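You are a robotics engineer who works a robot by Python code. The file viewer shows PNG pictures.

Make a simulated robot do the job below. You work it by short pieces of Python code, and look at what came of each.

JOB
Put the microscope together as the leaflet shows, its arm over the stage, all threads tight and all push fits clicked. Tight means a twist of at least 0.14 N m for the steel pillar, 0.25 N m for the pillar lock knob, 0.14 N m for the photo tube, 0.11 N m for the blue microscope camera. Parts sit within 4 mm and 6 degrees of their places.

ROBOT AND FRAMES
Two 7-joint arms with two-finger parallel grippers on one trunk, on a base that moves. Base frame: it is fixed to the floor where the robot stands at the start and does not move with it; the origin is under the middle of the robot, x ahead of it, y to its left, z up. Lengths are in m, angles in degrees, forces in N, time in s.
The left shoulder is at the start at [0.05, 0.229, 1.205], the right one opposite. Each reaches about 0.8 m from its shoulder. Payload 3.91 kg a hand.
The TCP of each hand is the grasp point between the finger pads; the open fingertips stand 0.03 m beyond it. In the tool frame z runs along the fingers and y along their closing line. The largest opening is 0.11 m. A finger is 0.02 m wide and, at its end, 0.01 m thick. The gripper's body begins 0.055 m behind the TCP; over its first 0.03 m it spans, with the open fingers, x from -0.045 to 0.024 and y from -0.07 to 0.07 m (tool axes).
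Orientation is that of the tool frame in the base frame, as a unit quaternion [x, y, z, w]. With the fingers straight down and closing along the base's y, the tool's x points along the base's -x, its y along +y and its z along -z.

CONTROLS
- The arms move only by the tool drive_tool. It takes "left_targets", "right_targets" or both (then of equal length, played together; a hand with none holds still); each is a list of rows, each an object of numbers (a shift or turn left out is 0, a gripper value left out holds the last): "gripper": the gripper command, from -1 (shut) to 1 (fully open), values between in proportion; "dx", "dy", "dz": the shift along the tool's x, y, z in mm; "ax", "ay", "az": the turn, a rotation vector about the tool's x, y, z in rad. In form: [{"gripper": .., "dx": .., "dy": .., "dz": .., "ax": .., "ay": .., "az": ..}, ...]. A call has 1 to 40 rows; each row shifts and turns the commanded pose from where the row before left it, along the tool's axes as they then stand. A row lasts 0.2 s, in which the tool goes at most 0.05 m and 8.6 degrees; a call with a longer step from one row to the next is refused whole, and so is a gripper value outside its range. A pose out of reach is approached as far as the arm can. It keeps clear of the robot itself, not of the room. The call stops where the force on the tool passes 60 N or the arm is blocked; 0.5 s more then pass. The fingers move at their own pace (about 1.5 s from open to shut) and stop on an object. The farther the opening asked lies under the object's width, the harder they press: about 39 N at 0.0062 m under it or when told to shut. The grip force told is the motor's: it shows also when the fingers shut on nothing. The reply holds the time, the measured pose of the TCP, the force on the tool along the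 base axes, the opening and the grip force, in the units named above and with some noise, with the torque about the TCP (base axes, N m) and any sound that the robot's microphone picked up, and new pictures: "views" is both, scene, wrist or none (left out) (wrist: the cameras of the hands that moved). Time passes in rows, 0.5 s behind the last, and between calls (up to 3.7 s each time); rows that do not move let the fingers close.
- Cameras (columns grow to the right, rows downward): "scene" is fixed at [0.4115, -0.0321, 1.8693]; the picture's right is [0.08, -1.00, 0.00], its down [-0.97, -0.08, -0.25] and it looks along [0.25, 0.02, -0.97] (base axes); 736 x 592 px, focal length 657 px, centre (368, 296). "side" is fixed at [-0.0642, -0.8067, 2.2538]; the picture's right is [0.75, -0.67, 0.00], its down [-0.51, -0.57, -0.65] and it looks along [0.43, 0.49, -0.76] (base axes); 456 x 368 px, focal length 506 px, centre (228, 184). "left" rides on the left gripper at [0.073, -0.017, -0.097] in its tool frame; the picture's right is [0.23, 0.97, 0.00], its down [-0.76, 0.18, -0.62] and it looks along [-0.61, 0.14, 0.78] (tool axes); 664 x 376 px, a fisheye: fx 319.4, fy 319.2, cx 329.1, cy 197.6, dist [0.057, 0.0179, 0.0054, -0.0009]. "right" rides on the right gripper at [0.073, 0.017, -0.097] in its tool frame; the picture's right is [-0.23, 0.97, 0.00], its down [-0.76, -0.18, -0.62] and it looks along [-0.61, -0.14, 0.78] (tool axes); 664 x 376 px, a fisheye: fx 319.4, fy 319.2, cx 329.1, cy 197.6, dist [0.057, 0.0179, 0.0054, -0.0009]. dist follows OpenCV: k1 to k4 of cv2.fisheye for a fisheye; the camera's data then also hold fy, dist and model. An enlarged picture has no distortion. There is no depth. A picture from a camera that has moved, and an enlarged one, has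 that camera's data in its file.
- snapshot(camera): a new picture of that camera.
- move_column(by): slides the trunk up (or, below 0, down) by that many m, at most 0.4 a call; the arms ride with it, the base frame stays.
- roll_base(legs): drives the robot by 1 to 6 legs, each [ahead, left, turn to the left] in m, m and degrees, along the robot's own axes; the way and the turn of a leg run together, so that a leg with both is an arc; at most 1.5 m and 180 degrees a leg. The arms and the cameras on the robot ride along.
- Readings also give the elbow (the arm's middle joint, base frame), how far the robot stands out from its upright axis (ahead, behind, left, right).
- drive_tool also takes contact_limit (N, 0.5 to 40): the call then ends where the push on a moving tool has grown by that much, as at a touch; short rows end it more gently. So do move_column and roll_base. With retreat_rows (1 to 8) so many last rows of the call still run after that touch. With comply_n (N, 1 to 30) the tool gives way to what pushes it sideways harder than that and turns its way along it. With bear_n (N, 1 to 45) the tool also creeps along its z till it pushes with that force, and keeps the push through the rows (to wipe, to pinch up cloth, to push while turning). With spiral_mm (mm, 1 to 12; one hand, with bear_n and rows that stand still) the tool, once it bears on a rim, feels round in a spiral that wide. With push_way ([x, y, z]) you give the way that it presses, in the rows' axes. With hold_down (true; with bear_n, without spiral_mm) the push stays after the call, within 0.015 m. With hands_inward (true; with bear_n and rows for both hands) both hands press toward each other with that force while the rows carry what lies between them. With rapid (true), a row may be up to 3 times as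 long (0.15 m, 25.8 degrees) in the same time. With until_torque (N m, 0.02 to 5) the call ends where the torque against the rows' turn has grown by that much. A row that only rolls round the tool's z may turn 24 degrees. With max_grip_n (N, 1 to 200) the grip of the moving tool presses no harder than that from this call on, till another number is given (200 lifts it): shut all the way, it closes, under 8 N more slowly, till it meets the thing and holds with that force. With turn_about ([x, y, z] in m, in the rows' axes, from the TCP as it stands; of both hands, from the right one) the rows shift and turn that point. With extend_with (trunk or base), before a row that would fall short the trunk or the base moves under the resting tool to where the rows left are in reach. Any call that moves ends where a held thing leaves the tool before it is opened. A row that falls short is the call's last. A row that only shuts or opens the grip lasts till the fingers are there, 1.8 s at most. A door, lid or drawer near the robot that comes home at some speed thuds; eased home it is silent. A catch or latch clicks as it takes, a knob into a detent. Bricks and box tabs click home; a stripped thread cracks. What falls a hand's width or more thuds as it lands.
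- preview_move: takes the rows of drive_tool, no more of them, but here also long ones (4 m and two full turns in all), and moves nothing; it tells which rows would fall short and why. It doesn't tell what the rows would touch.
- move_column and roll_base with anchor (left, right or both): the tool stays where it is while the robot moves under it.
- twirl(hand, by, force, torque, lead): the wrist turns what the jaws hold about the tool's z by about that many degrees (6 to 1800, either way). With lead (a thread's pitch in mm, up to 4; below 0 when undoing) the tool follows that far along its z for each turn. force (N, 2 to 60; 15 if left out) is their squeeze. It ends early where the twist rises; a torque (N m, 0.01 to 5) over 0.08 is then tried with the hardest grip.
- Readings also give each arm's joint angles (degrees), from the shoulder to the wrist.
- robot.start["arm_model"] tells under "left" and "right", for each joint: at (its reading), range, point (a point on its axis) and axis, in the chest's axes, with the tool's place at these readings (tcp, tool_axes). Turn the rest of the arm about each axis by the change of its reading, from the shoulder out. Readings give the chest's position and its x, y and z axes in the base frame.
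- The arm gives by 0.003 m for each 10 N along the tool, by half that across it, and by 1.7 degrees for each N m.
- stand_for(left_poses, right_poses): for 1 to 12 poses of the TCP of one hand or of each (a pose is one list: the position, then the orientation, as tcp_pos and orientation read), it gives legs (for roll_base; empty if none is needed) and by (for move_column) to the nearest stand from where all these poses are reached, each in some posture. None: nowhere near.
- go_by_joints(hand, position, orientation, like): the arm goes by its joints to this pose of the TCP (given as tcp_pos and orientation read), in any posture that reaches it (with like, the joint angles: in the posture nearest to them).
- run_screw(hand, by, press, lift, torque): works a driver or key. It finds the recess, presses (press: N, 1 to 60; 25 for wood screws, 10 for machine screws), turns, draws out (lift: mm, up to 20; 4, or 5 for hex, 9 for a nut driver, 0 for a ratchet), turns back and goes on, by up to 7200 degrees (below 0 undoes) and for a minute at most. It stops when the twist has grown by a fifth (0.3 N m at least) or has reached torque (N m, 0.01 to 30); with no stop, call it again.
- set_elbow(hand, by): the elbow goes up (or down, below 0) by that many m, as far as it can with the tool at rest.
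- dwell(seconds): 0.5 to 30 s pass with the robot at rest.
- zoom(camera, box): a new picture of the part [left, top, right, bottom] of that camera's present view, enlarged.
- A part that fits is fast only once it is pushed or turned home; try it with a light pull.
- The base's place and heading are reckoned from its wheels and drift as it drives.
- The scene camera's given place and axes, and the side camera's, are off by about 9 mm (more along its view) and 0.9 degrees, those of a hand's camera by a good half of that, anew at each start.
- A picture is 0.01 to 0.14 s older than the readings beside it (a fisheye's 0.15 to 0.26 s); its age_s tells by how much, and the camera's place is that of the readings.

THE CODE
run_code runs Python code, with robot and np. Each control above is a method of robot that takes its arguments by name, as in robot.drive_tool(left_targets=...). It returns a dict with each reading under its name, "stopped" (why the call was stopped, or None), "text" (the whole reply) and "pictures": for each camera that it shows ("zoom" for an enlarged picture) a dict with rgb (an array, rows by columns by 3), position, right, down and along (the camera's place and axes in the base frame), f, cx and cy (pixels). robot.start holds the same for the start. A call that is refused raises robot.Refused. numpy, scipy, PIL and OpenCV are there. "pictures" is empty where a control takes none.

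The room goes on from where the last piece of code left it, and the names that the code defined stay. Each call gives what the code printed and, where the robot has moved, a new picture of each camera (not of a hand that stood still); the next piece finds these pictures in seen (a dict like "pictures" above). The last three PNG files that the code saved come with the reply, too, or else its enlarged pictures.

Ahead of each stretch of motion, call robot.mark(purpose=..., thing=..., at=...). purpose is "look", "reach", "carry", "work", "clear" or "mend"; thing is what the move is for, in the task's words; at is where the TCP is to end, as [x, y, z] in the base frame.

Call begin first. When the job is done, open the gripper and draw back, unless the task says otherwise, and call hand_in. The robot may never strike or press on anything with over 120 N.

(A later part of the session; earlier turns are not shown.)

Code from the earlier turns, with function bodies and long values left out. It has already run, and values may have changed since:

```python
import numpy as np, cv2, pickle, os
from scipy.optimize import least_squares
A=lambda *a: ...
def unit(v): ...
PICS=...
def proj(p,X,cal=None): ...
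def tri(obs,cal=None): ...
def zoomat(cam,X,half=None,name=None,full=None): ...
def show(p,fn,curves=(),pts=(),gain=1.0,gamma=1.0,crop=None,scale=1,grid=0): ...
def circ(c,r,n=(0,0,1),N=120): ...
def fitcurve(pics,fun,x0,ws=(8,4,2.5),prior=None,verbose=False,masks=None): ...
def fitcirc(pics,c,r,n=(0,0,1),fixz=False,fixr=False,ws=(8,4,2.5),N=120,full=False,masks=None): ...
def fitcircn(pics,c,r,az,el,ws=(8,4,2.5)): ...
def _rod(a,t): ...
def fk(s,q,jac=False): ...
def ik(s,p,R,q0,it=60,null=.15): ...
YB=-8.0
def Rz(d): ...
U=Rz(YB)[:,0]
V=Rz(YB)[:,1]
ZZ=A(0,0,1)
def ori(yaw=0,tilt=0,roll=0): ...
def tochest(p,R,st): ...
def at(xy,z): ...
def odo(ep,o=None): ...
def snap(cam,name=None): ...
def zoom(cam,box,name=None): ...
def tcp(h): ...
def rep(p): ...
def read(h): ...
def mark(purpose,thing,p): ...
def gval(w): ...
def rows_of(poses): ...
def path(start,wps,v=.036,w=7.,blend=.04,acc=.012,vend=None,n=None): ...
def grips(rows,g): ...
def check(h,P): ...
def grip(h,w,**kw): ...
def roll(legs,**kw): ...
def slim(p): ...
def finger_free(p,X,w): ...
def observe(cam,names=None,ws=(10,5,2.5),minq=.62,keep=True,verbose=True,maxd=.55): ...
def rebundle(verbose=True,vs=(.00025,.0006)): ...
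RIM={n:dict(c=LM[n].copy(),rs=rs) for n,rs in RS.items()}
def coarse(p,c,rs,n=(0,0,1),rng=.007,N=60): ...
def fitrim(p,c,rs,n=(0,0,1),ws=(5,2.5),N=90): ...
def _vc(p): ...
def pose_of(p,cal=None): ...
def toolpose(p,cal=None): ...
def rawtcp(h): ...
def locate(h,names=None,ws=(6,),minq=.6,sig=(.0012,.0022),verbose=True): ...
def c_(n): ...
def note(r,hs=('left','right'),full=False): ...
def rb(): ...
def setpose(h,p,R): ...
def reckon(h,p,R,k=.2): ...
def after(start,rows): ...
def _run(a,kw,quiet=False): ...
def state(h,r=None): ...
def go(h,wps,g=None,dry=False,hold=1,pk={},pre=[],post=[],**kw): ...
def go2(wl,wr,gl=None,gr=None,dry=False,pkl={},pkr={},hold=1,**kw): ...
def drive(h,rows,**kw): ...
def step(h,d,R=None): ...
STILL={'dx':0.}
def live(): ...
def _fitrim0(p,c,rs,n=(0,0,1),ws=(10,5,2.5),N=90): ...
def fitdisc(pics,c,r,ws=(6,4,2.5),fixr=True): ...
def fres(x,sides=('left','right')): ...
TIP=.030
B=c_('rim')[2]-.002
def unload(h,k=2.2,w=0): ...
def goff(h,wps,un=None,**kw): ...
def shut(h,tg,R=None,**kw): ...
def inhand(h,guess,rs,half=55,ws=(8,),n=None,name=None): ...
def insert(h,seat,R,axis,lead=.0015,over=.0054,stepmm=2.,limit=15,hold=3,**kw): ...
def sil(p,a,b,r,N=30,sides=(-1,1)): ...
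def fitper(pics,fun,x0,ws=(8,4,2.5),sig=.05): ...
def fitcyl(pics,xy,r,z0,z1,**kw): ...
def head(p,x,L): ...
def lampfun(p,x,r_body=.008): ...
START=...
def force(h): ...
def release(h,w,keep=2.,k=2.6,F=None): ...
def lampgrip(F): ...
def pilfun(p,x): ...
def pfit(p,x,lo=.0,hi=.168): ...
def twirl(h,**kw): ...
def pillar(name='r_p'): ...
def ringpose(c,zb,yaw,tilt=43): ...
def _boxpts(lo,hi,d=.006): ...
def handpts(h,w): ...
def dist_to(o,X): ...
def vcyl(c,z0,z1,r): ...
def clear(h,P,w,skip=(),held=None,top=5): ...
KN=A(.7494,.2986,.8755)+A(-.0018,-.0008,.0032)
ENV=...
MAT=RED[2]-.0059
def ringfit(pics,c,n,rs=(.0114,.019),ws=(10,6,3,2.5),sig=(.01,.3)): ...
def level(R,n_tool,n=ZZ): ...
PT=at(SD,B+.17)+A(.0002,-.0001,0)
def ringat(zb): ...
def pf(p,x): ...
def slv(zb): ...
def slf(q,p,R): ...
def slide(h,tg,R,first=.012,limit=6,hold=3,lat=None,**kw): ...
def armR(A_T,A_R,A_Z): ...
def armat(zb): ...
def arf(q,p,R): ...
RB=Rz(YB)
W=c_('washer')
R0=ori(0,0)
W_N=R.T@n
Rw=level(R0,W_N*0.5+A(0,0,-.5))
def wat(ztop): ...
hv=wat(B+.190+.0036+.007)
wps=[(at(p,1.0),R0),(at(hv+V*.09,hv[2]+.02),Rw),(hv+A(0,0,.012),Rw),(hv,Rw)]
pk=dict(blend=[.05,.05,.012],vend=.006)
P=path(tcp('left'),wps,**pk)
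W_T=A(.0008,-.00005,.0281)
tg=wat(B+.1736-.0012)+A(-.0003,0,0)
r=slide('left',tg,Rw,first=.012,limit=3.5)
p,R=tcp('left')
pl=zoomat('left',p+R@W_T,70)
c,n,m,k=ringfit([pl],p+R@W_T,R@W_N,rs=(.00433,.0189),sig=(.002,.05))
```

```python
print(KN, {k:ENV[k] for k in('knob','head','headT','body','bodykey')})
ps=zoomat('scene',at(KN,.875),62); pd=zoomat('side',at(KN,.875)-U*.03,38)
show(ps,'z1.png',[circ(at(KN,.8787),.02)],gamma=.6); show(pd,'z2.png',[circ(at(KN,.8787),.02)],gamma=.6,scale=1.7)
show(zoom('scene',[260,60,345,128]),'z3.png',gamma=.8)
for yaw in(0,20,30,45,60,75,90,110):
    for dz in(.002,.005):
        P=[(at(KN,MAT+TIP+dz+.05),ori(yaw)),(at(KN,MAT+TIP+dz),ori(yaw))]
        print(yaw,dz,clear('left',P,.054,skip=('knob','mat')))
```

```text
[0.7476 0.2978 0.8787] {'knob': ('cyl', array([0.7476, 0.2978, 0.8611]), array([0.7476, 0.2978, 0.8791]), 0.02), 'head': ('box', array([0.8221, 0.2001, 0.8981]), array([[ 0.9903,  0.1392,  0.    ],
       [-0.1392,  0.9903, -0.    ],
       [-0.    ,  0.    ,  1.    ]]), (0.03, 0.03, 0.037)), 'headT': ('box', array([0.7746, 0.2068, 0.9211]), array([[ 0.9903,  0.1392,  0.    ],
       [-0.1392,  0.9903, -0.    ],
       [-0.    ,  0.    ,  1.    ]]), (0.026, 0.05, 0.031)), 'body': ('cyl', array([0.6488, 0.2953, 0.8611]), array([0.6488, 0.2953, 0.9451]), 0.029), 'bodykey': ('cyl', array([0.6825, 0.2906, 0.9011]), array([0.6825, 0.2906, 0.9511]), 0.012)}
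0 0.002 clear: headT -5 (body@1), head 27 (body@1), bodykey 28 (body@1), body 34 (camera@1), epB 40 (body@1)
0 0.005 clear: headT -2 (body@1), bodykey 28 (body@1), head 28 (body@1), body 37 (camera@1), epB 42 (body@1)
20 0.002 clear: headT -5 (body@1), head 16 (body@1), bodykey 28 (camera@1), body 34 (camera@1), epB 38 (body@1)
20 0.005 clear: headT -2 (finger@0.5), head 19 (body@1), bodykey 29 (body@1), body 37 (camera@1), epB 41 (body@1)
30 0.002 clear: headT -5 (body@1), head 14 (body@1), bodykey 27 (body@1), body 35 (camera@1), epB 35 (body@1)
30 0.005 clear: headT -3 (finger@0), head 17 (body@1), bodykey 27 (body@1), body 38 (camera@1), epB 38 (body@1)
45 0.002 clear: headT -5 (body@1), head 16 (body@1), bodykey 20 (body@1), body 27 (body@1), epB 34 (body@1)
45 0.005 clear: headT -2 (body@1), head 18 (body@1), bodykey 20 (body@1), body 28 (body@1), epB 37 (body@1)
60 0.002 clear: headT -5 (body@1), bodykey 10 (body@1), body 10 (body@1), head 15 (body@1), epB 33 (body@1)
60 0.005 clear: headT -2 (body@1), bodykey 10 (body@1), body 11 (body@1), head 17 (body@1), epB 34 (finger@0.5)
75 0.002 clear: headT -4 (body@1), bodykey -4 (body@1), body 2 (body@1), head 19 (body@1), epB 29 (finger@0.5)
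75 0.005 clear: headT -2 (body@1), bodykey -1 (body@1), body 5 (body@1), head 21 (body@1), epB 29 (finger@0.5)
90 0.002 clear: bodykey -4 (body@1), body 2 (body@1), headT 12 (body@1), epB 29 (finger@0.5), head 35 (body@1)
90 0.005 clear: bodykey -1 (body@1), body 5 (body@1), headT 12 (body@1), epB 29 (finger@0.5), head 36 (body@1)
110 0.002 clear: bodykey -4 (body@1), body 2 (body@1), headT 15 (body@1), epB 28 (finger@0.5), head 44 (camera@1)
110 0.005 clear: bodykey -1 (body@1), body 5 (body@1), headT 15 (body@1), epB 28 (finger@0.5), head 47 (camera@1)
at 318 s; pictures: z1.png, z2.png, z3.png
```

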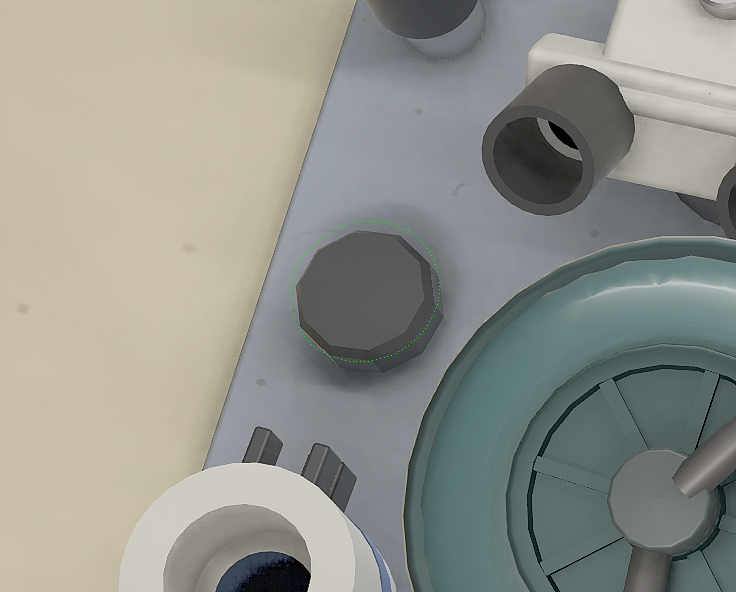

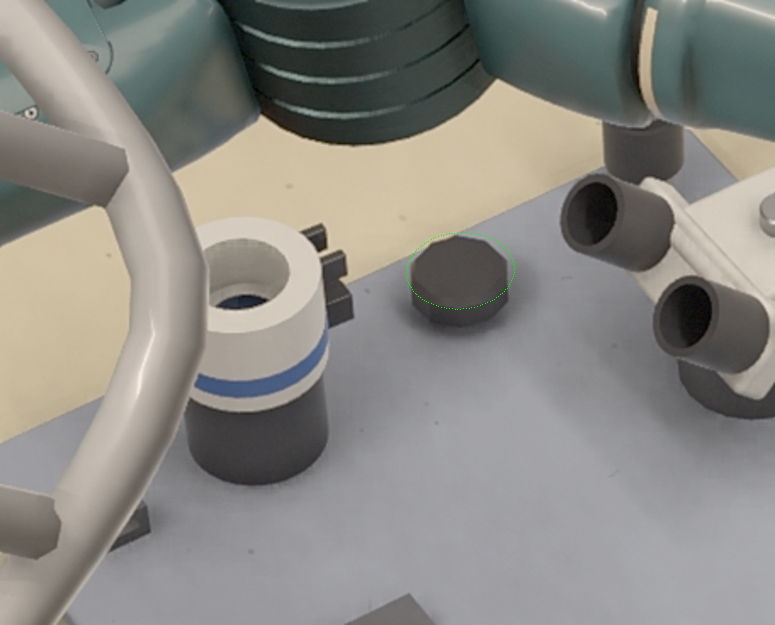

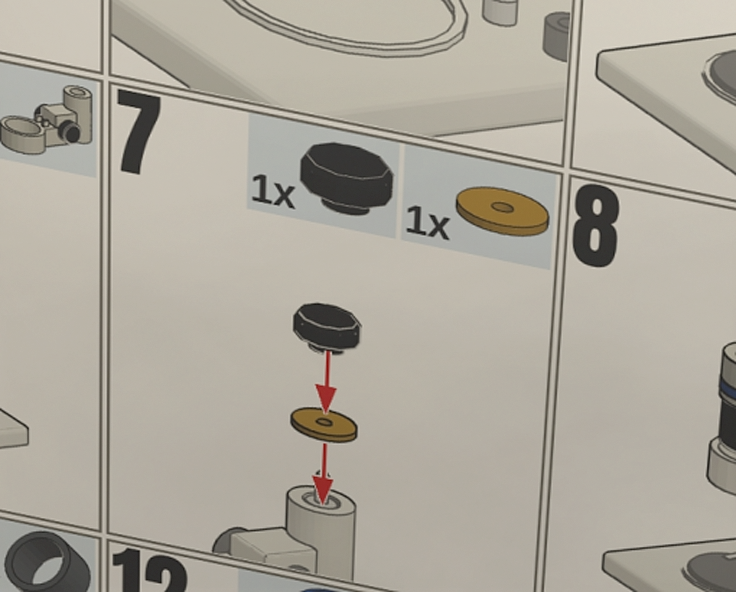

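```python
def poly(c,r,yaw,n=10,k=6):
    a=np.radians(yaw)+2*np.pi*np.arange(n+1)/n; Vx=A(c)+r*np.c_[np.cos(a),np.sin(a),0*a]
    t=np.linspace(.2,.8,k); P=np.concatenate([Vx[i]+np.outer(t,Vx[i+1]-Vx[i]) for i in range(n)]); T=np.concatenate([Vx[i]+np.outer(t+.02,Vx[i+1]-Vx[i]) for i in range(n)])
    return P,T
# corners of the top face in the scene picture
cs=[(359,231),(398,236),(421,263),(424,300),(406,333),(371,351),(333,347),(306,323),(297,289),(313,254)]
pd2=zoomat('side',at(KN,.875),38)
show(ps,'z1.png',crop=(270,200,470,400),scale=4,gamma=.45,grid=20); show(pd2,'z2.png',crop=(178,134,278,234),scale=8,gamma=.45,grid=10)
old=[k for k,v in PICS.items() if v['cam']=='left' and 'rgb' in v]; print(old)
```

```text
['left0', 'l_base', 'l_plate', 'l_arm', 'l_head', 'l_body', 'l_clips', 'l_pillar', 'l_lamps', 'f_left-1', 'f_left1', 'l_lamp1', 'left1', 'l_p1', 'l_s']
at 318 s; pictures: z1.png, z2.png
```

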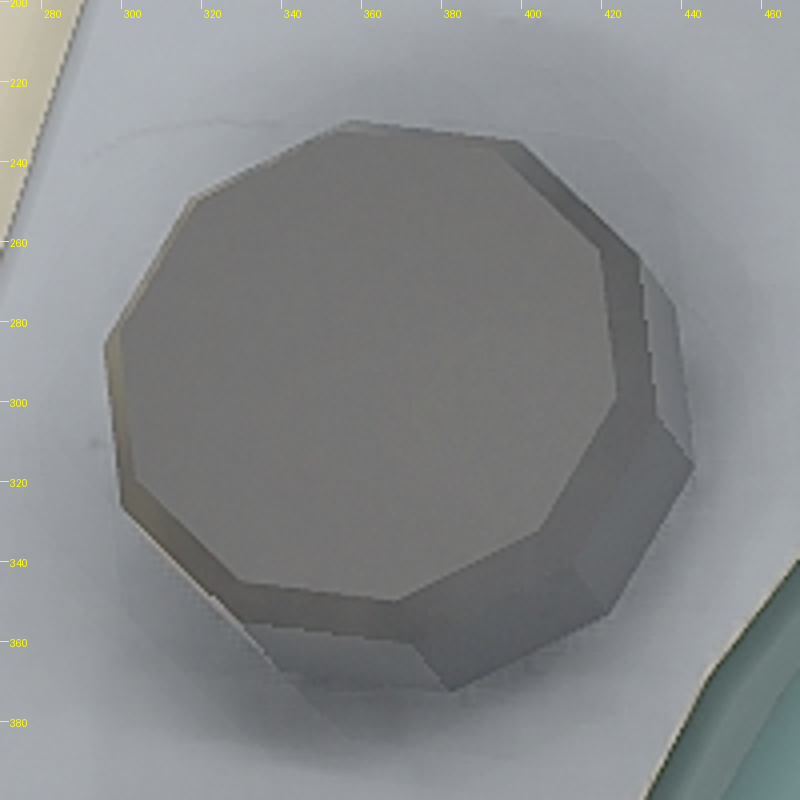

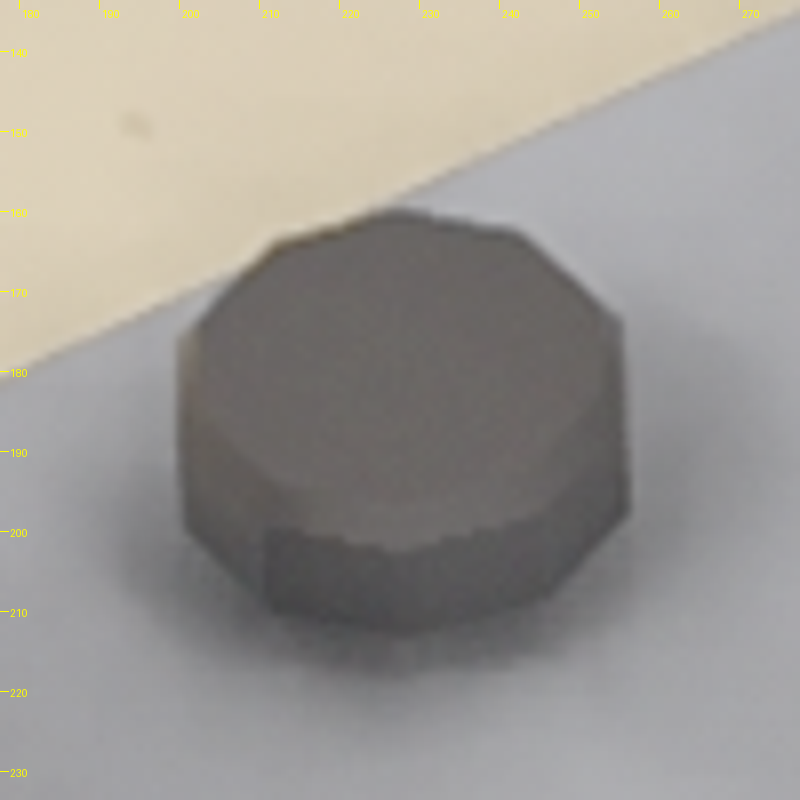

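```python
S=lambda u,v:(270+(u+.5)/4-.5,200+(v+.5)/4-.5); D=lambda u,v:(178+(u+.5)/8-.5,134+(v+.5)/8-.5)
obs=[(ps,0,S(*x)) for x in[(345,133),(494,147),(599,250),(616,398),(540,531),(396,600),(243,580),(136,477),(121,329),(197,202)]]
obs+=[(ps,1,S(*x)) for x in[(352,120),(519,141),(640,258),(657,418),(412,643),(243,621),(122,506),(104,347),(190,200)]]
obs+=[(ps,2,S(*x)) for x in[(694,466),(608,614),(450,691),(676,308)]]
obs+=[(pd2,1,D(*x)) for x in[(178,338),(623,322),(266,526),(398,550)]]+[(pd2,2,D(*x)) for x in[(186,527),(272,610),(402,634),(548,598),(630,512)]]+[(pd2,0,D(*x)) for x in[(398,207),(276,243),(517,231)]]
def verts(x,l):
    a=np.radians(x[2])+2*np.pi*np.arange(10)/10; r=(x[3],x[4],x[4])[l]; z=x[5+l]
    return np.c_[x[0]+r*np.cos(a),x[1]+r*np.sin(a),z+0*a]
def res(x):
    r=[]
    for p_,l,uv in obs:
        e=proj(p_,verts(x,l))-uv; r.append(e[np.linalg.norm(e,axis=1).argmin()])
    return np.ravel(r)
s=least_squares(res,[.746,.2975,5,.017,.019,.880,.878,.868],x_scale=[1e-3,1e-3,1]+[1e-3]*5,loss='soft_l1'); KX=s.x; print(s.x,np.abs(s.fun).mean(), s.x[5:]-MAT)
print('flat normals, bench yaw:',((KX[2]+18-YB+np.arange(10)*36)%360).round(1))
KN=A(KX[0],KX[1],KX[5])
ENV['knob']=vcyl(KN,MAT,KX[5],.0195)
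# finer models of the head's tubes and the body's keys
ax=unit(-U+ZZ); ENV.pop('headT',None)
for n_ in('tubeL','tubeR'): ENV[n_]=('cyl',c_(n_)-ax*.028,c_(n_),.015)
ENV['headP']=('box',at(c_('hstud'),.905)-U*.040,RB,(.016,.05,.024))
for yaw in np.arange(-10,125,6):
    P=[(at(KN,MAT+TIP+.007+.06),ori(yaw)),(at(KN,MAT+TIP+.007),ori(yaw))]
    print(yaw,clear('left',P,.05,skip=('knob','mat'),top=3), check('left',[tcp('left'),P[0],P[1]])[:22])
```

```text
[ 0.7468  0.2979 15.245   0.0169  0.0189  0.8811  0.878   0.8683] 0.29772731414550474 [0.0209 0.0178 0.0082]
flat normals, bench yaw: [ 41.2  77.2 113.2 149.2 185.2 221.2 257.2 293.2 329.2   5.2]
-10 clear: tubeL 6 (body@1), bodykey 23 (body@1), headP 23 (body@1) model: margin 5 err 0.
-4 clear: tubeL 8 (body@1), headP 23 (body@1), bodykey 26 (body@1) model: margin 11 err 0
2 clear: tubeL 8 (finger@0.5), headP 21 (finger@0.5), bodykey 27 (body@1) model: margin 16 err 0
8 clear: tubeL 4 (body@1), headP 17 (finger@0.5), bodykey 28 (body@1) model: margin 17 err 0
14 clear: tubeL 2 (body@1), headP 13 (finger@0.5), head 25 (body@1) model: margin 17 err 0
20 clear: tubeL 3 (body@1), headP 9 (finger@0.5), head 21 (body@1) model: margin 17 err 0
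26 clear: tubeL 2 (body@1), headP 7 (finger@0.5), head 19 (body@1) model: margin 17 err 0
32 clear: tubeL 2 (body@1), headP 7 (finger@0.5), head 19 (body@1) model: margin 17 err 0
38 clear: tubeL 3 (body@1), headP 8 (finger@0.5), head 20 (body@1) model: margin 17 err 0
44 clear: tubeL 2 (body@1), headP 8 (finger@0.5), bodykey 20 (body@1) model: margin 17 err 0
50 clear: tubeL 2 (body@1), headP 7 (finger@0.5), bodykey 17 (body@1) model: margin 17 err 0
56 clear: tubeL 3 (body@1), headP 6 (finger@0.5), bodykey 13 (body@1) model: margin 17 err 0
62 clear: tubeL 4 (body@1), bodykey 8 (body@1), headP 8 (finger@0.5) model: margin 17 err 0
68 clear: bodykey 3 (body@1), tubeL 7 (body@1), body 7 (body@1) model: margin 17 err 0
74 clear: bodykey 1 (body@1), body 7 (body@1), tubeL 11 (body@1) model: margin 17 err 0
80 clear: bodykey 1 (body@1), body 7 (body@1), tubeL 14 (body@1) model: margin 17 err 0
86 clear: bodykey 1 (body@1), body 7 (body@1), tubeL 17 (body@1) model: margin 17 err 0
92 clear: bodykey 1 (body@1), body 7 (body@1), tubeL 20 (body@1) model: margin 17 err 0
98 clear: bodykey 1 (body@1), body 7 (body@1), tubeL 23 (body@1) model: margin 17 err 0
104 clear: bodykey 1 (body@1), body 7 (body@1), tubeL 25 (body@1) model: margin 17 err 0
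110 clear: bodykey 1 (body@1), body 7 (body@1), tubeL 26 (body@1) model: margin 17 err 0
116 clear: bodykey 1 (body@1), body 7 (body@1), tubeL 27 (body@1) model: margin 17 err 0
122 clear: bodykey 1 (body@1), body 7 (body@1), tubeL 27 (body@1) model: margin 17 err 0
at 318 s; pictures: none, as the robot has not moved
```

```python
BD=c_('body')
pbs=zoomat('scene',BD+U*.015-ZZ*.02,62,'bs'); pbd=zoomat('side',BD+U*.015-ZZ*.02,38,'bd')
u,v=proj(pbs,BD+U*.036-ZZ*.01); show(pbs,'z1.png',crop=(u-100,v-100,u+100,v+100),scale=4,gamma=.55,grid=20); print(int(u-100),int(v-100))
u,v=proj(pbd,BD+U*.036-ZZ*.01); show(pbd,'z2.png',crop=(u-50,v-50,u+50,v+50),scale=8,gamma=.55,grid=10); print(int(u-50),int(v-50))
show(zoom('scene',[318,70,385,140]),'z3.png',gamma=.8)
```

```text
281 105
208 108
at 318 s; pictures: z1.png, z2.png, z3.png
```

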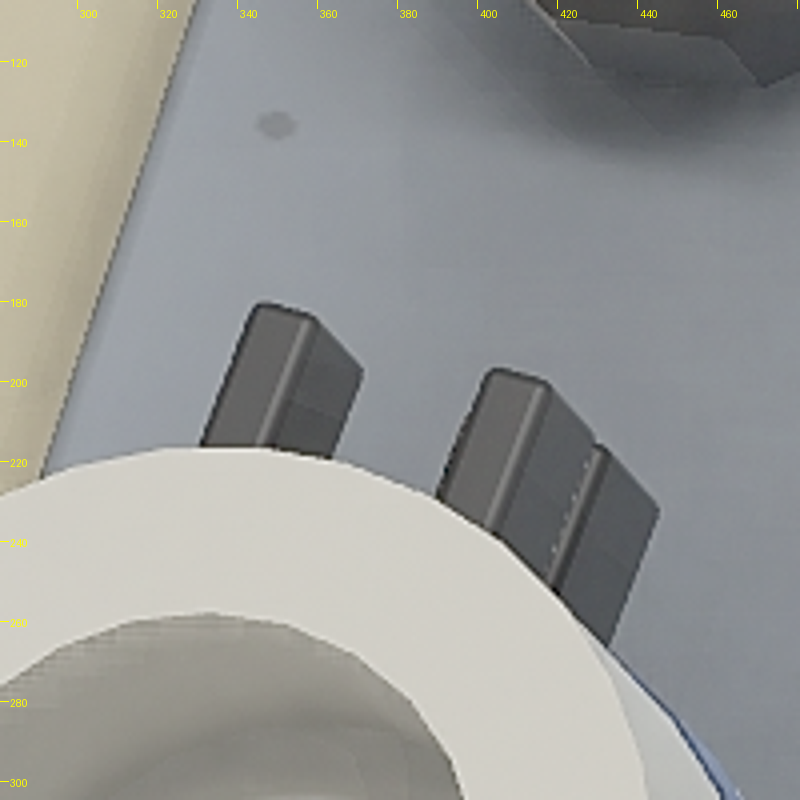

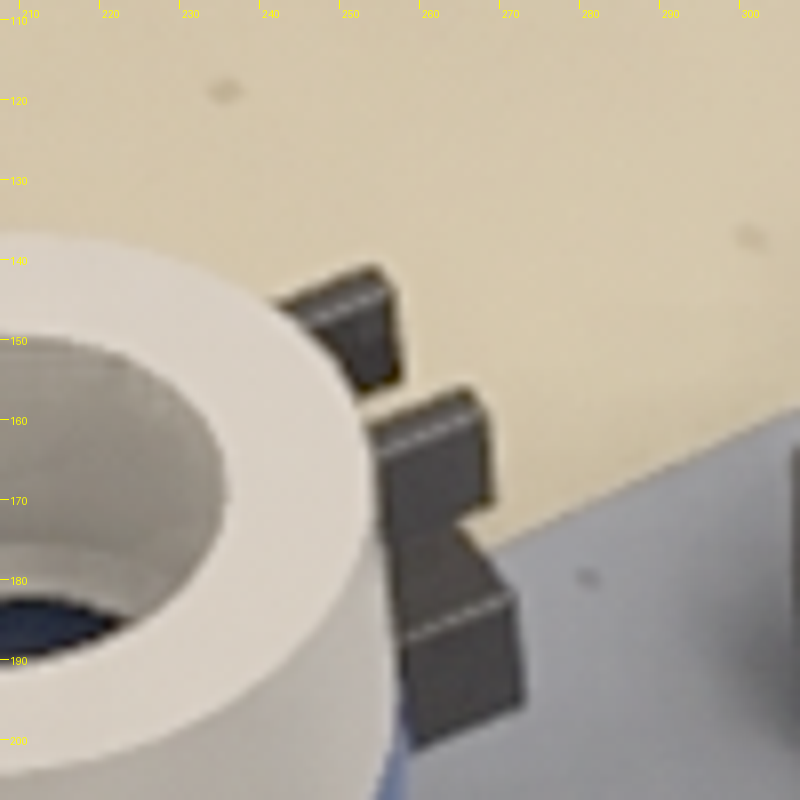

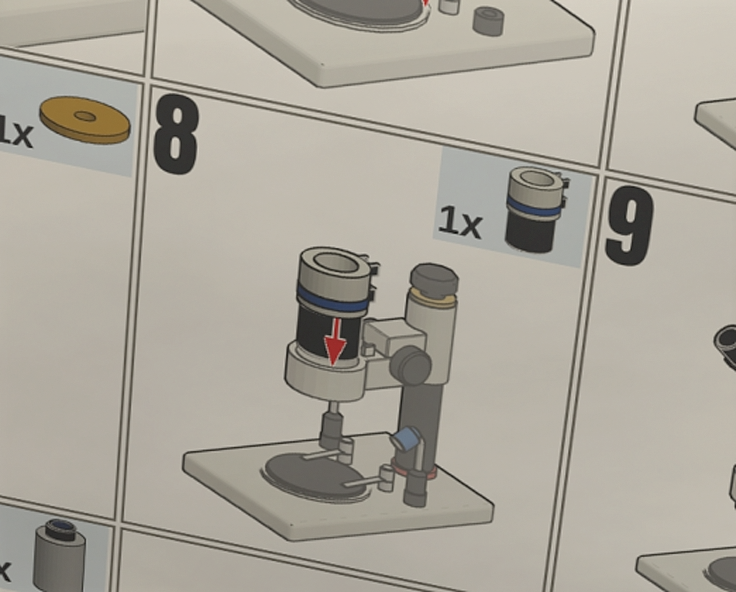

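```python
S=lambda u,v:(281+(u+.5)/4-.5,105+(v+.5)/4-.5); D=lambda u,v:(208+(u+.5)/8-.5,108+(v+.5)/8-.5)
pts={'Ltab outer top L':((255,299),(378,263)),'Ltab top R':((315,315),(395,286)),'Ltab bot R':((365,371),(404,383)),
'Rtab top L':((490,365),(467,385)),'Rtab top R':((548,381),(486,407)),'Rtab bot R':((596,443),(495,506)),'key top R':((606,444),(516,594)),'key bot R':((660,511),(526,707))}
for k,(a,b) in pts.items():
    X,e=tri([(pbs,S(*a)),(pbd,D(*b))]); d=(X-BD); print(k,(np.array([d@U,d@V,d[2]])*1000).round(1),e)
```

```text
Ltab outer top L [38.5  8.1 -2.4] [np.float64(0.06), np.float64(0.06)]
Ltab top R [37.7  3.5 -0.6] [np.float64(0.14), np.float64(0.14)]
Ltab bot R [ 37.5   3.4 -10.9] [np.float64(0.11), np.float64(0.11)]
Rtab top L [37.5 -7.4 -2.1] [np.float64(0.07), np.float64(0.07)]
Rtab top R [ 36.8 -11.9  -0.4] [np.float64(0.15), np.float64(0.15)]
Rtab bot R [ 36.3 -12.2 -10.6] [np.float64(0.04), np.float64(0.04)]
key top R [ 40.3  -6.8 -27. ] [np.float64(0.15), np.float64(0.15)]
key bot R [ 39.9  -7.1 -39. ] [np.float64(0.01), np.float64(0.01)]
at 318 s; pictures: none, as the robot has not moved
```

```python
ENV['bodykey']=('box',BD+Rz(YB-3.1)@A(.034,0,-.02),Rz(YB-3.1),(.007,.0105,.02))
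ENV['washer']=vcyl(PT,B+.17,B+.1736,.019)
RK=ori(95.2); gk=at(KN,MAT+TIP+.007)
pre,p,R=release('left',.052)
wps=[(p+A(0,0,.035),R0),(at(p+V*.08,p[2]+.035),ori(10)),(at(KN,1.03),RK),(gk+A(0,0,.022),RK)]
pk=dict(blend=[.012,.05,.06],vend=.008,w=8)
P=path(START['left'],wps,**pk); print(len(P),clear('left',P,.052,top=7)); print(check('left',P))
mark('reach','pillar lock knob',gk)
r=go('left',wps,pre=pre,hold=4,pk=pk)
o=locate('left',ws=(8,))
pl=zoomat('left',KN,70)
show(pl,'z1.png',[poly(KN,KX[3],KX[2])[0],poly(at(KN,KX[6]),KX[4],KX[2])[0],poly(at(KN,KX[7]),KX[4],KX[2])[0]],gamma=.5,scale=1.2)
show(zoomat('side',KN+A(0,0,.05),50),'z2.png',scale=1.6,gamma=.7)
```

```text
22 clear: armT 6 (finger@0), washer 6 (finger@0), knob 10 (finger@21), bodykey 14 (finger@19), armB 14 (finger@0), pillar 15 (finger@0), pstud 17 (finger@2.5)
model: margin 16 err 0.0 elbow z>=1.17 q=[ 78.  60. -91.  83. -95.  79. -62.]
t=324.1 left p=[0.7436 0.2974 0.9191] raw-p=[-0.4 -0.  -0. ] rd-p=[ 0.5  0.2 -0.3] z=[-0.001 -0.002 -1.   ] F=[-1.1, -0.5, -0.3] T=[-0.04, -0.03, -0.01] open=0.0517 grip=0.1 q=[90, 59, -109, 84, -88, 72, -62] {'mean force': [0.01, -0.03, -0.07]}
located left by ['epB', 'body', 'tubeL'] res mm [0.06 0.03 0.01] tcp [0.7445 0.297  0.9189] shift [ 1.3 -0.3 -0.1] rot [-0.02  0.03 -0.1 ]
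at 324 s; pictures: scene, left, side, z1.png, z2.png
```

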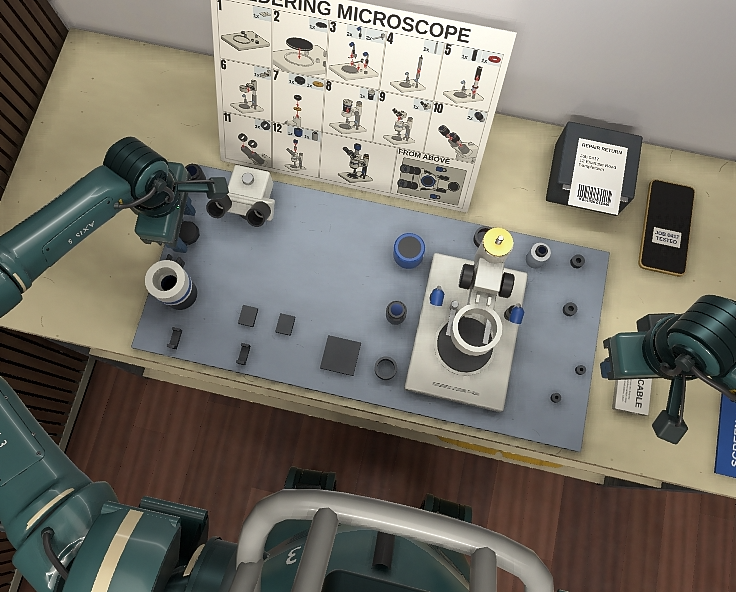

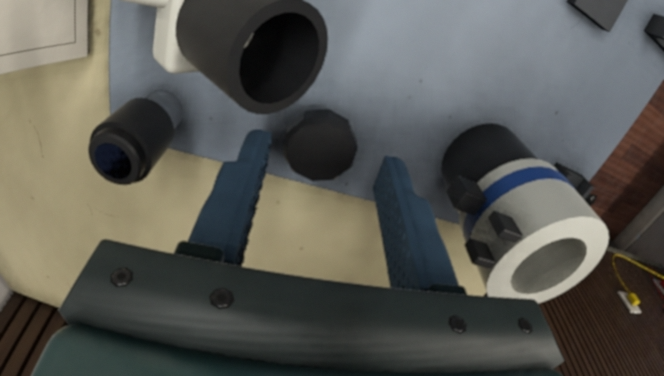

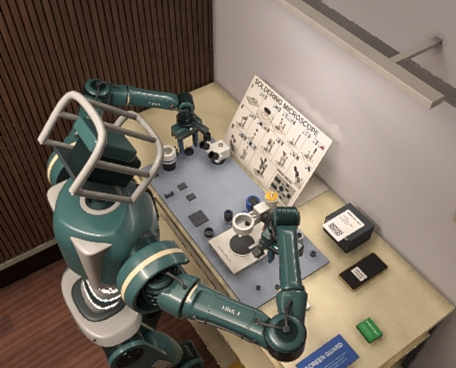

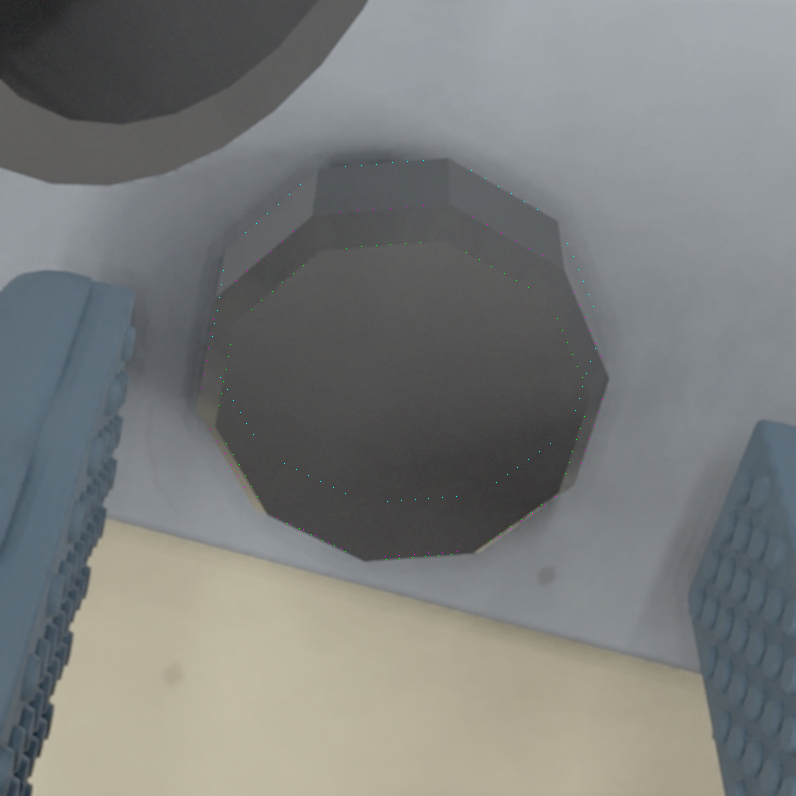

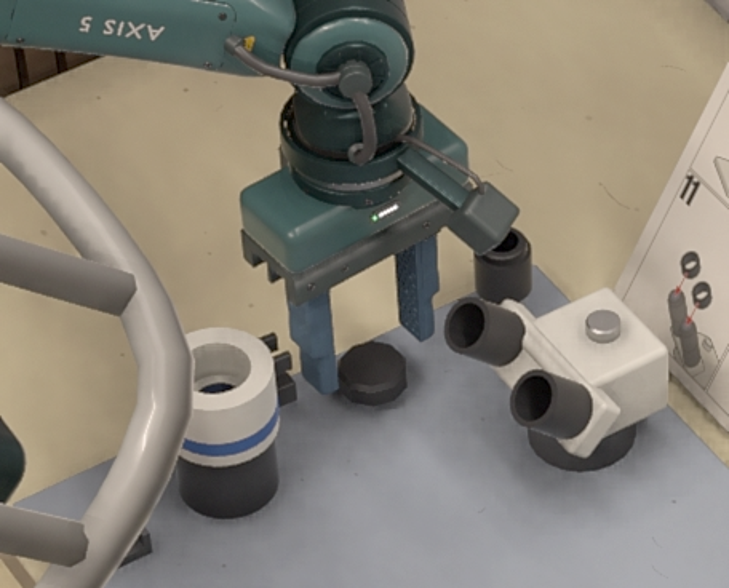

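```python
pbk=zoomat('left',BD+U*.02-ZZ*.03,110,'bk')
r=go('left',[(gk,RK)],g=.045,hold=1,pk=dict(v=.012,acc=.005),post=[dict(gripper=gval(.029)),STILL,STILL,STILL],)
o=locate('left',ws=(8,))
p,R=tcp('left'); pl=zoomat('left',KN,80)
def knobfit(pl,c,R,yaw):
    def fun(x):
        Q=[poly(A(0,0,dz),r_,x[3]) for dz,r_ in((0,KX[3]),(KX[6]-KX[5],KX[4]))]
        return tuple(x[:3]+np.concatenate([q[i] for q in Q]) for i in(0,1))
    x0=np.r_[c,yaw]; x,m,k,E=fitcurve([pl],fun,x0,(12,6,3,2.5),lambda x:(x-x0)/A(.003,.003,.0003,3)); return x,m,k
x,m,k=knobfit(pl,KN,R,KX[2]); print(x[:3]-KN,x[3],m,k); K_T=R.T@(x[:3]-p); K_N=R.T@ZZ; print(K_T,K_N)
show(pl,'z1.png',[poly(x[:3],KX[3],x[3])[0],poly(at(x,KX[6]),KX[4],x[3])[0],poly(at(x,KX[7]),KX[4],x[3])[0]],gamma=.5,scale=1.2)
show(pbk,'z2.png',gamma=.6,scale=1.4)
```

```text
t=326.5 left p=[0.7468 0.2981 0.8971] raw-p=[-0.1  0.7 -0. ] rd-p=[0.6 0.3 0.2] z=[-0. -0. -1.] F=[0.9, -0.1, -0.3] T=[0.04, 0.01, -0.02] open=0.0369 grip=38.1 q=[88, 58, -109, 82, -88, 69, -62] {'mean force': [-0.09, 0.11, 0.08]}
located left by ['epB', 'body', 'tubeL'] res mm [0.1  0.04 0.03] tcp [0.7471 0.298  0.8969] shift [ 0.5 -0.8 -0.2] rot [-0.03  0.04 -0.02]
[ 0.0004 -0.0001  0.0004] 15.444565662342669 0.1889862352798705 91
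[ 0.0003 -0.0001  0.0154] [ 0.0006  0.001  -1.    ]
at 327 s; pictures: scene, left, side, z1.png, z2.png
```

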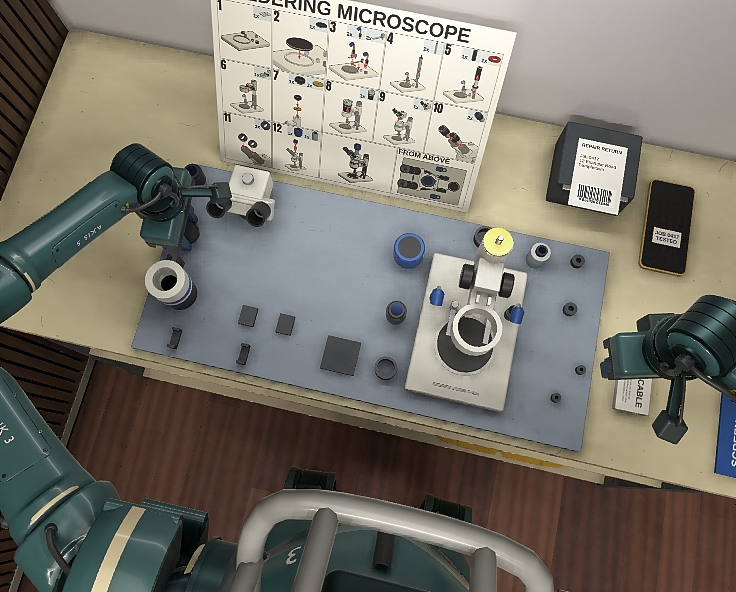

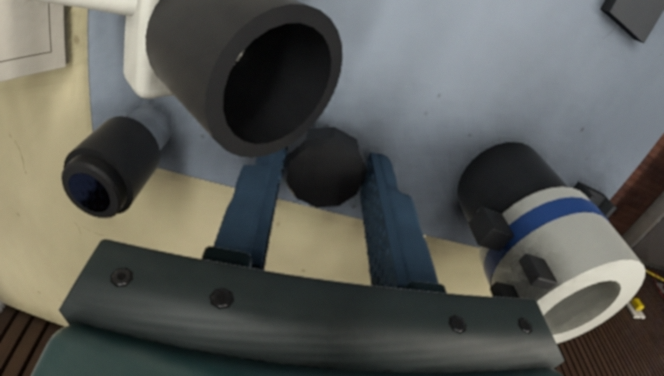

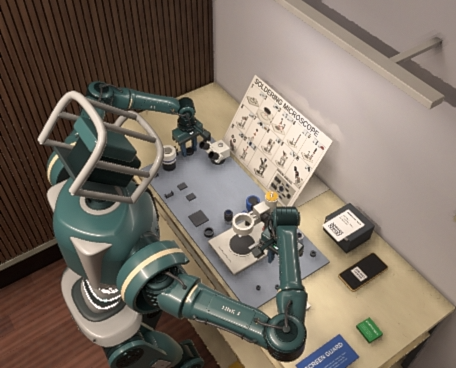

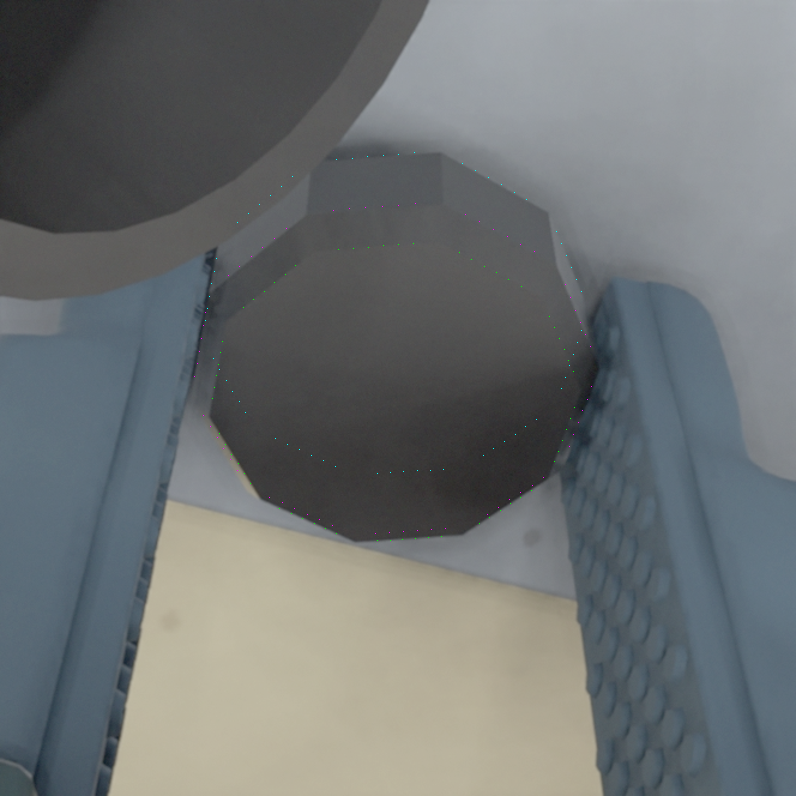

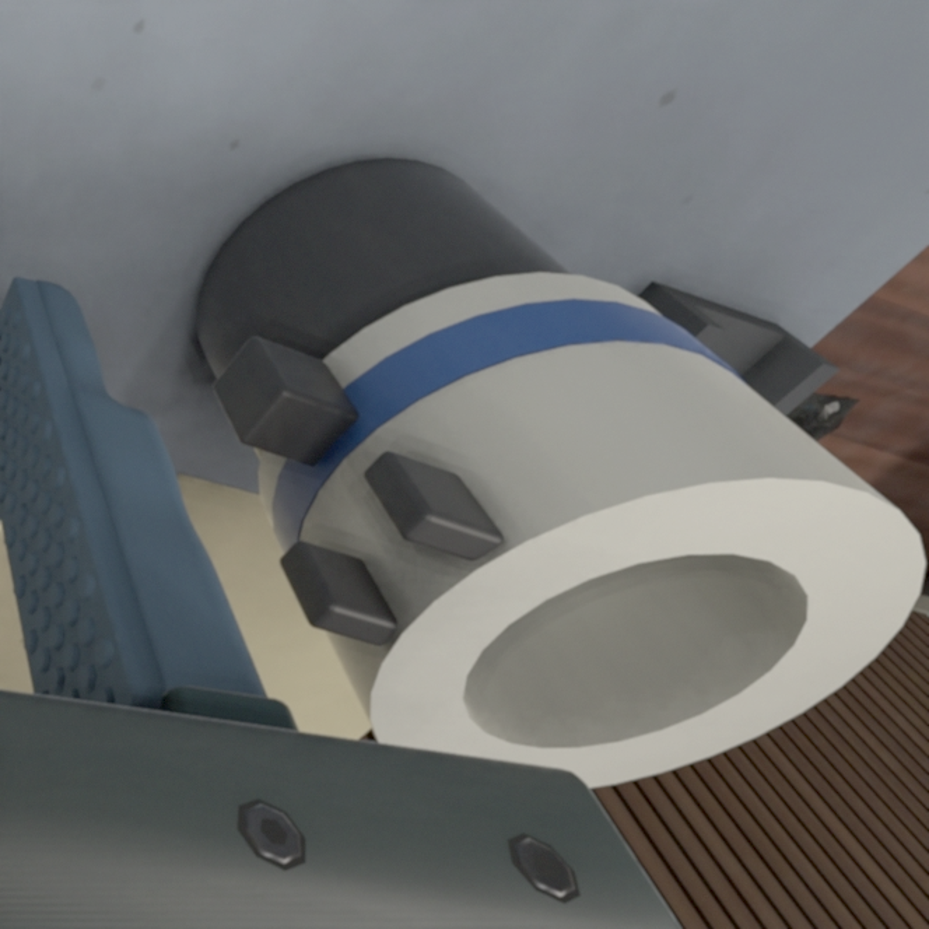

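```python
K_T=A(.0003,-.0001,.0155); K_F=K_T+A(0,0,.021)
ENV.pop('knob')
STUD=at(PT,B+.19)+A(-.0002,0,0)
def kat(zb): return at(STUD,zb)-RK@K_F
hv=kat(B+.190+.006)
p,R=tcp('left')
wps=[(at(p,1.03),RK),(at(hv+V*.12,hv[2]+.022),RK),(hv+A(0,0,.014),RK),(hv,RK)]
pk=dict(blend=[.04,.06,.014],vend=.006)
held=np.r_[circ(K_T+A(0,0,.013),.019),circ(K_F,.011)]
P=path(tcp('left'),wps,**pk); print(len(P),clear('left',P,.037,held=held,top=7)); print(check('left',P))
mark('carry','pillar lock knob',kat(B+.18))
r=go('left',wps,hold=4,pk=pk)
RIM['washerP']=dict(c=at(PT,B+.1736),rs=[.0189],gone=True)
o=locate('left',ws=(8,))
p,R=tcp('left'); pl=zoomat('left',p+R@K_F,85)
x,m,k=knobfit(pl,p+R@K_T,R,KX[2]); print(x[:3]-STUD,x[3],m,k,R.T@(x[:3]-p))
show(pl,'z1.png',[poly(x[:3],KX[3],x[3])[0],circ(at(PT,B+.17),.02),circ(at(PT,B+.1736),.019),circ(at(PT,B+.1736),.004)],gamma=.5,scale=1.2)
show(zoomat('side',STUD,38),'z2.png',[circ(STUD,.003),circ(p+R@K_F,.011)],scale=1.6,gamma=.7)
```

```text
23 clear: mat -1 (held@0), bodykey 7 (body@0), body 7 (body@0), pstud 9 (held@22), tubeL 22 (body@0), washer 22 (held@22), pillar 26 (held@22)
model: margin 16 err 0.0 elbow z>=1.16 q=[ 107.   -7. -101.   53.  -69.   90.  -27.]
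t=331.8 left p=[ 0.7067 -0.1646  1.1134] raw-p=[ 0.7  1.1 -0.3] rd-p=[ 1.7 -0.7 -0.9] z=[-0.     0.001 -1.   ] F=[-1.1, -0.8, 0.0] T=[0.0, 0.03, 0.02] open=0.0364 grip=37.6 q=[106, -7, -97, 53, -72, 92, -26] {'mean force': [-0.02, 0.1, -0.42]}
located left by ['cupA', 'cupB', 'armR', 'knobCR'] res mm [0.06 0.04 0.24 0.36] tcp [ 0.7075 -0.1646  1.1137] shift [ 0.1 -1.1  0.5] rot [-0.2  -0.05  0.06]
[0.0011 0.0001 0.0271] 23.542710276728847 0.31124725474369525 122 [ 0.0004 -0.0002  0.0156]
at 332 s; pictures: scene, left, side, z1.png, z2.png
```

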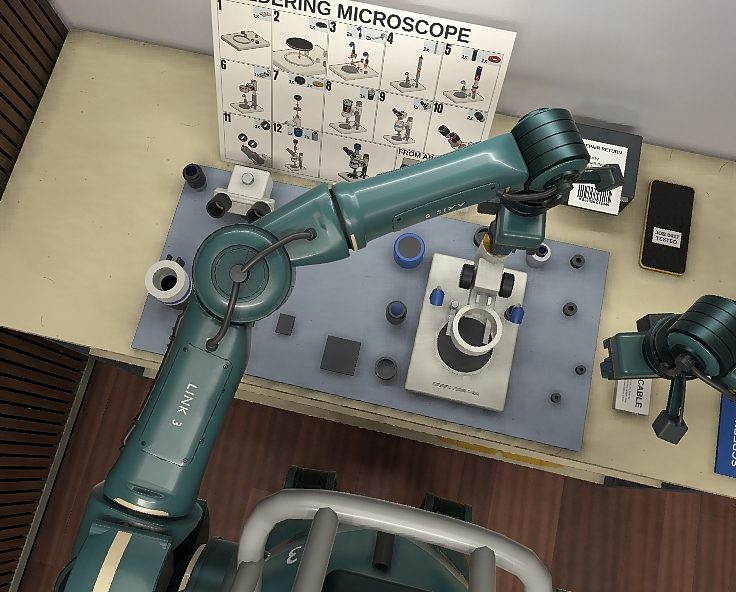

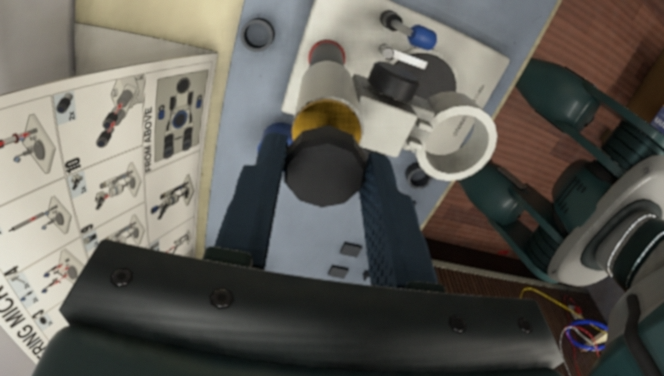

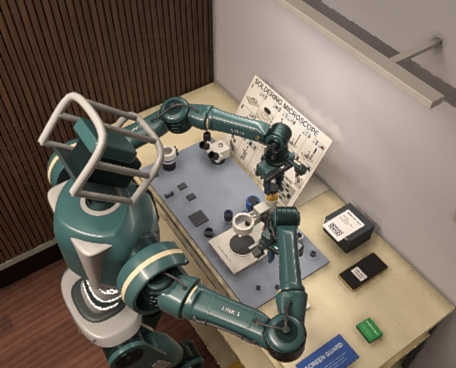

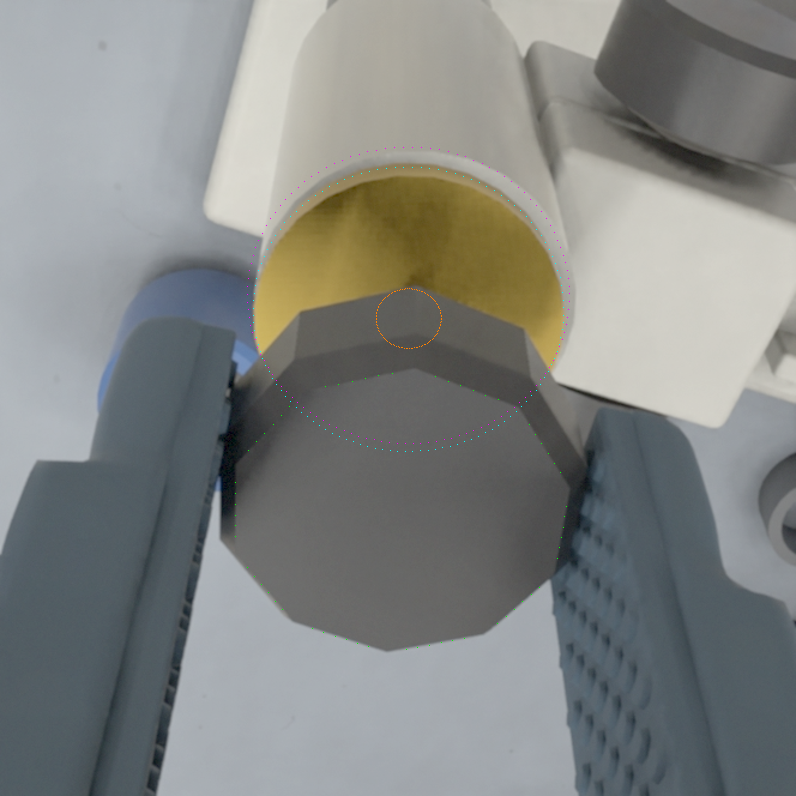

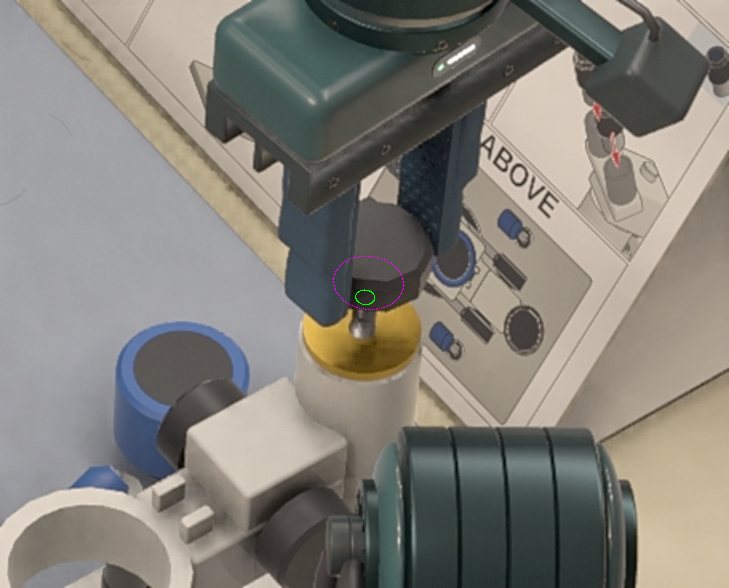

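```python
uv=proj(pl,circ(at(PT,B+.17),.02)); mk=uv[:,1]<270
print(fitcirc([pl],at(PT,B+.17),.02,fixz=True,fixr=True,masks=[mk],ws=(6,3,2.5)), PT)
print(fitcyl([pl],PT[:2],.02,B+.10,B+.165))
xx,m,k=fitper([pl],lambda p_,x_:sil(p_,at(x_,B+.10),at(x_,B+.165),.0199),list(PT[:2])); print(xx-PT[:2],m,k)
print('knob',x[:3]-at(PT,0), 'tcp',p-at(PT,0))
for nm in('armR','cupB','cupA','knobCR'):
    pp,cc,q,m=o[nm]; print(nm,cc-c_(nm),q)
```

```text
(array([ 0.7058, -0.1649,  1.051 ]), np.float64(0.02), 0.39, 67) [ 0.7067 -0.1652  1.051 ]
(array([ 0.7068, -0.1665,  0.0195]), 0.34, 41)
[-0.0005  0.0004] 0.71 61
knob [0.0009 0.0001 1.0981] tcp [0.0007 0.0006 1.1137]
armR [ 0.0002 -0.0002  0.    ] 0.8222222222222222
cupB [-0.  0.  0.] 0.9833333333333333
cupA [-0.      0.0001  0.    ] 0.8055555555555556
knobCR [-0.0004  0.      0.    ] 0.9
at 332 s; pictures: none, as the robot has not moved
```

```python
p,R=tcp('left'); tg=at(p+A(-.0015,.0002,0),B+.175+K_F[2])
r=slide('left',tg,RK,first=.018,limit=4,hold=3)
print(r['stopped'],{k:v for k,v in r.items() if 'sound' in k})
o=locate('left',ws=(8,))
p,R=tcp('left'); pl=zoomat('left',p+R@K_F,85)
x,m,k=knobfit(pl,p+R@K_T,R,23.5); print(x[:3]-at(PT,B),x[3],m,k,R.T@(x[:3]-p),'gap over washer',x[2]-.021-B-.1736)
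show(pl,'z1.png',[poly(x[:3],KX[3],x[3])[0],circ(at(PT,B+.17),.02),circ(at(PT,B+.1736),.019)],gamma=.5,scale=1.2)
```

```text
STOP: stopped in row 11 (left hand): the force on the tool changed by as much as was asked; the commanded pose now lies on the row's line, as far along as the tool got {}
t=334.5 left p=[ 0.7061 -0.1647  1.0979] raw-p=[0. 0. 0.] rd-p=[-0.5 -0.  -0.2] z=[-0.001  0.007 -1.   ] F=[0.6, -0.5, 0.4] T=[-0.06, 0.01, 0.01] open=0.0364 grip=36.6 q=[104, -7, -98, 54, -73, 91, -25] 
stopped in row 11 (left hand): the force on the tool changed by as much as was asked; the commanded pose now lies on the row's line, as far along as the tool got {}
located left by ['cupA', 'cupB', 'armR', 'knobCR'] res mm [0.09 0.07 0.28 0.39] tcp [ 0.7061 -0.1652  1.0978] shift [ 0.1 -0.5 -0.1] rot [-0.15 -0.02 -0.11]
[-0.0005 -0.0002  0.201 ] 23.58512006128998 0.32676095366216984 119 [ 0.0003 -0.0001  0.0158] gap over washer 0.006428365155245336
at 334 s; pictures: scene, left, side, z1.png
```

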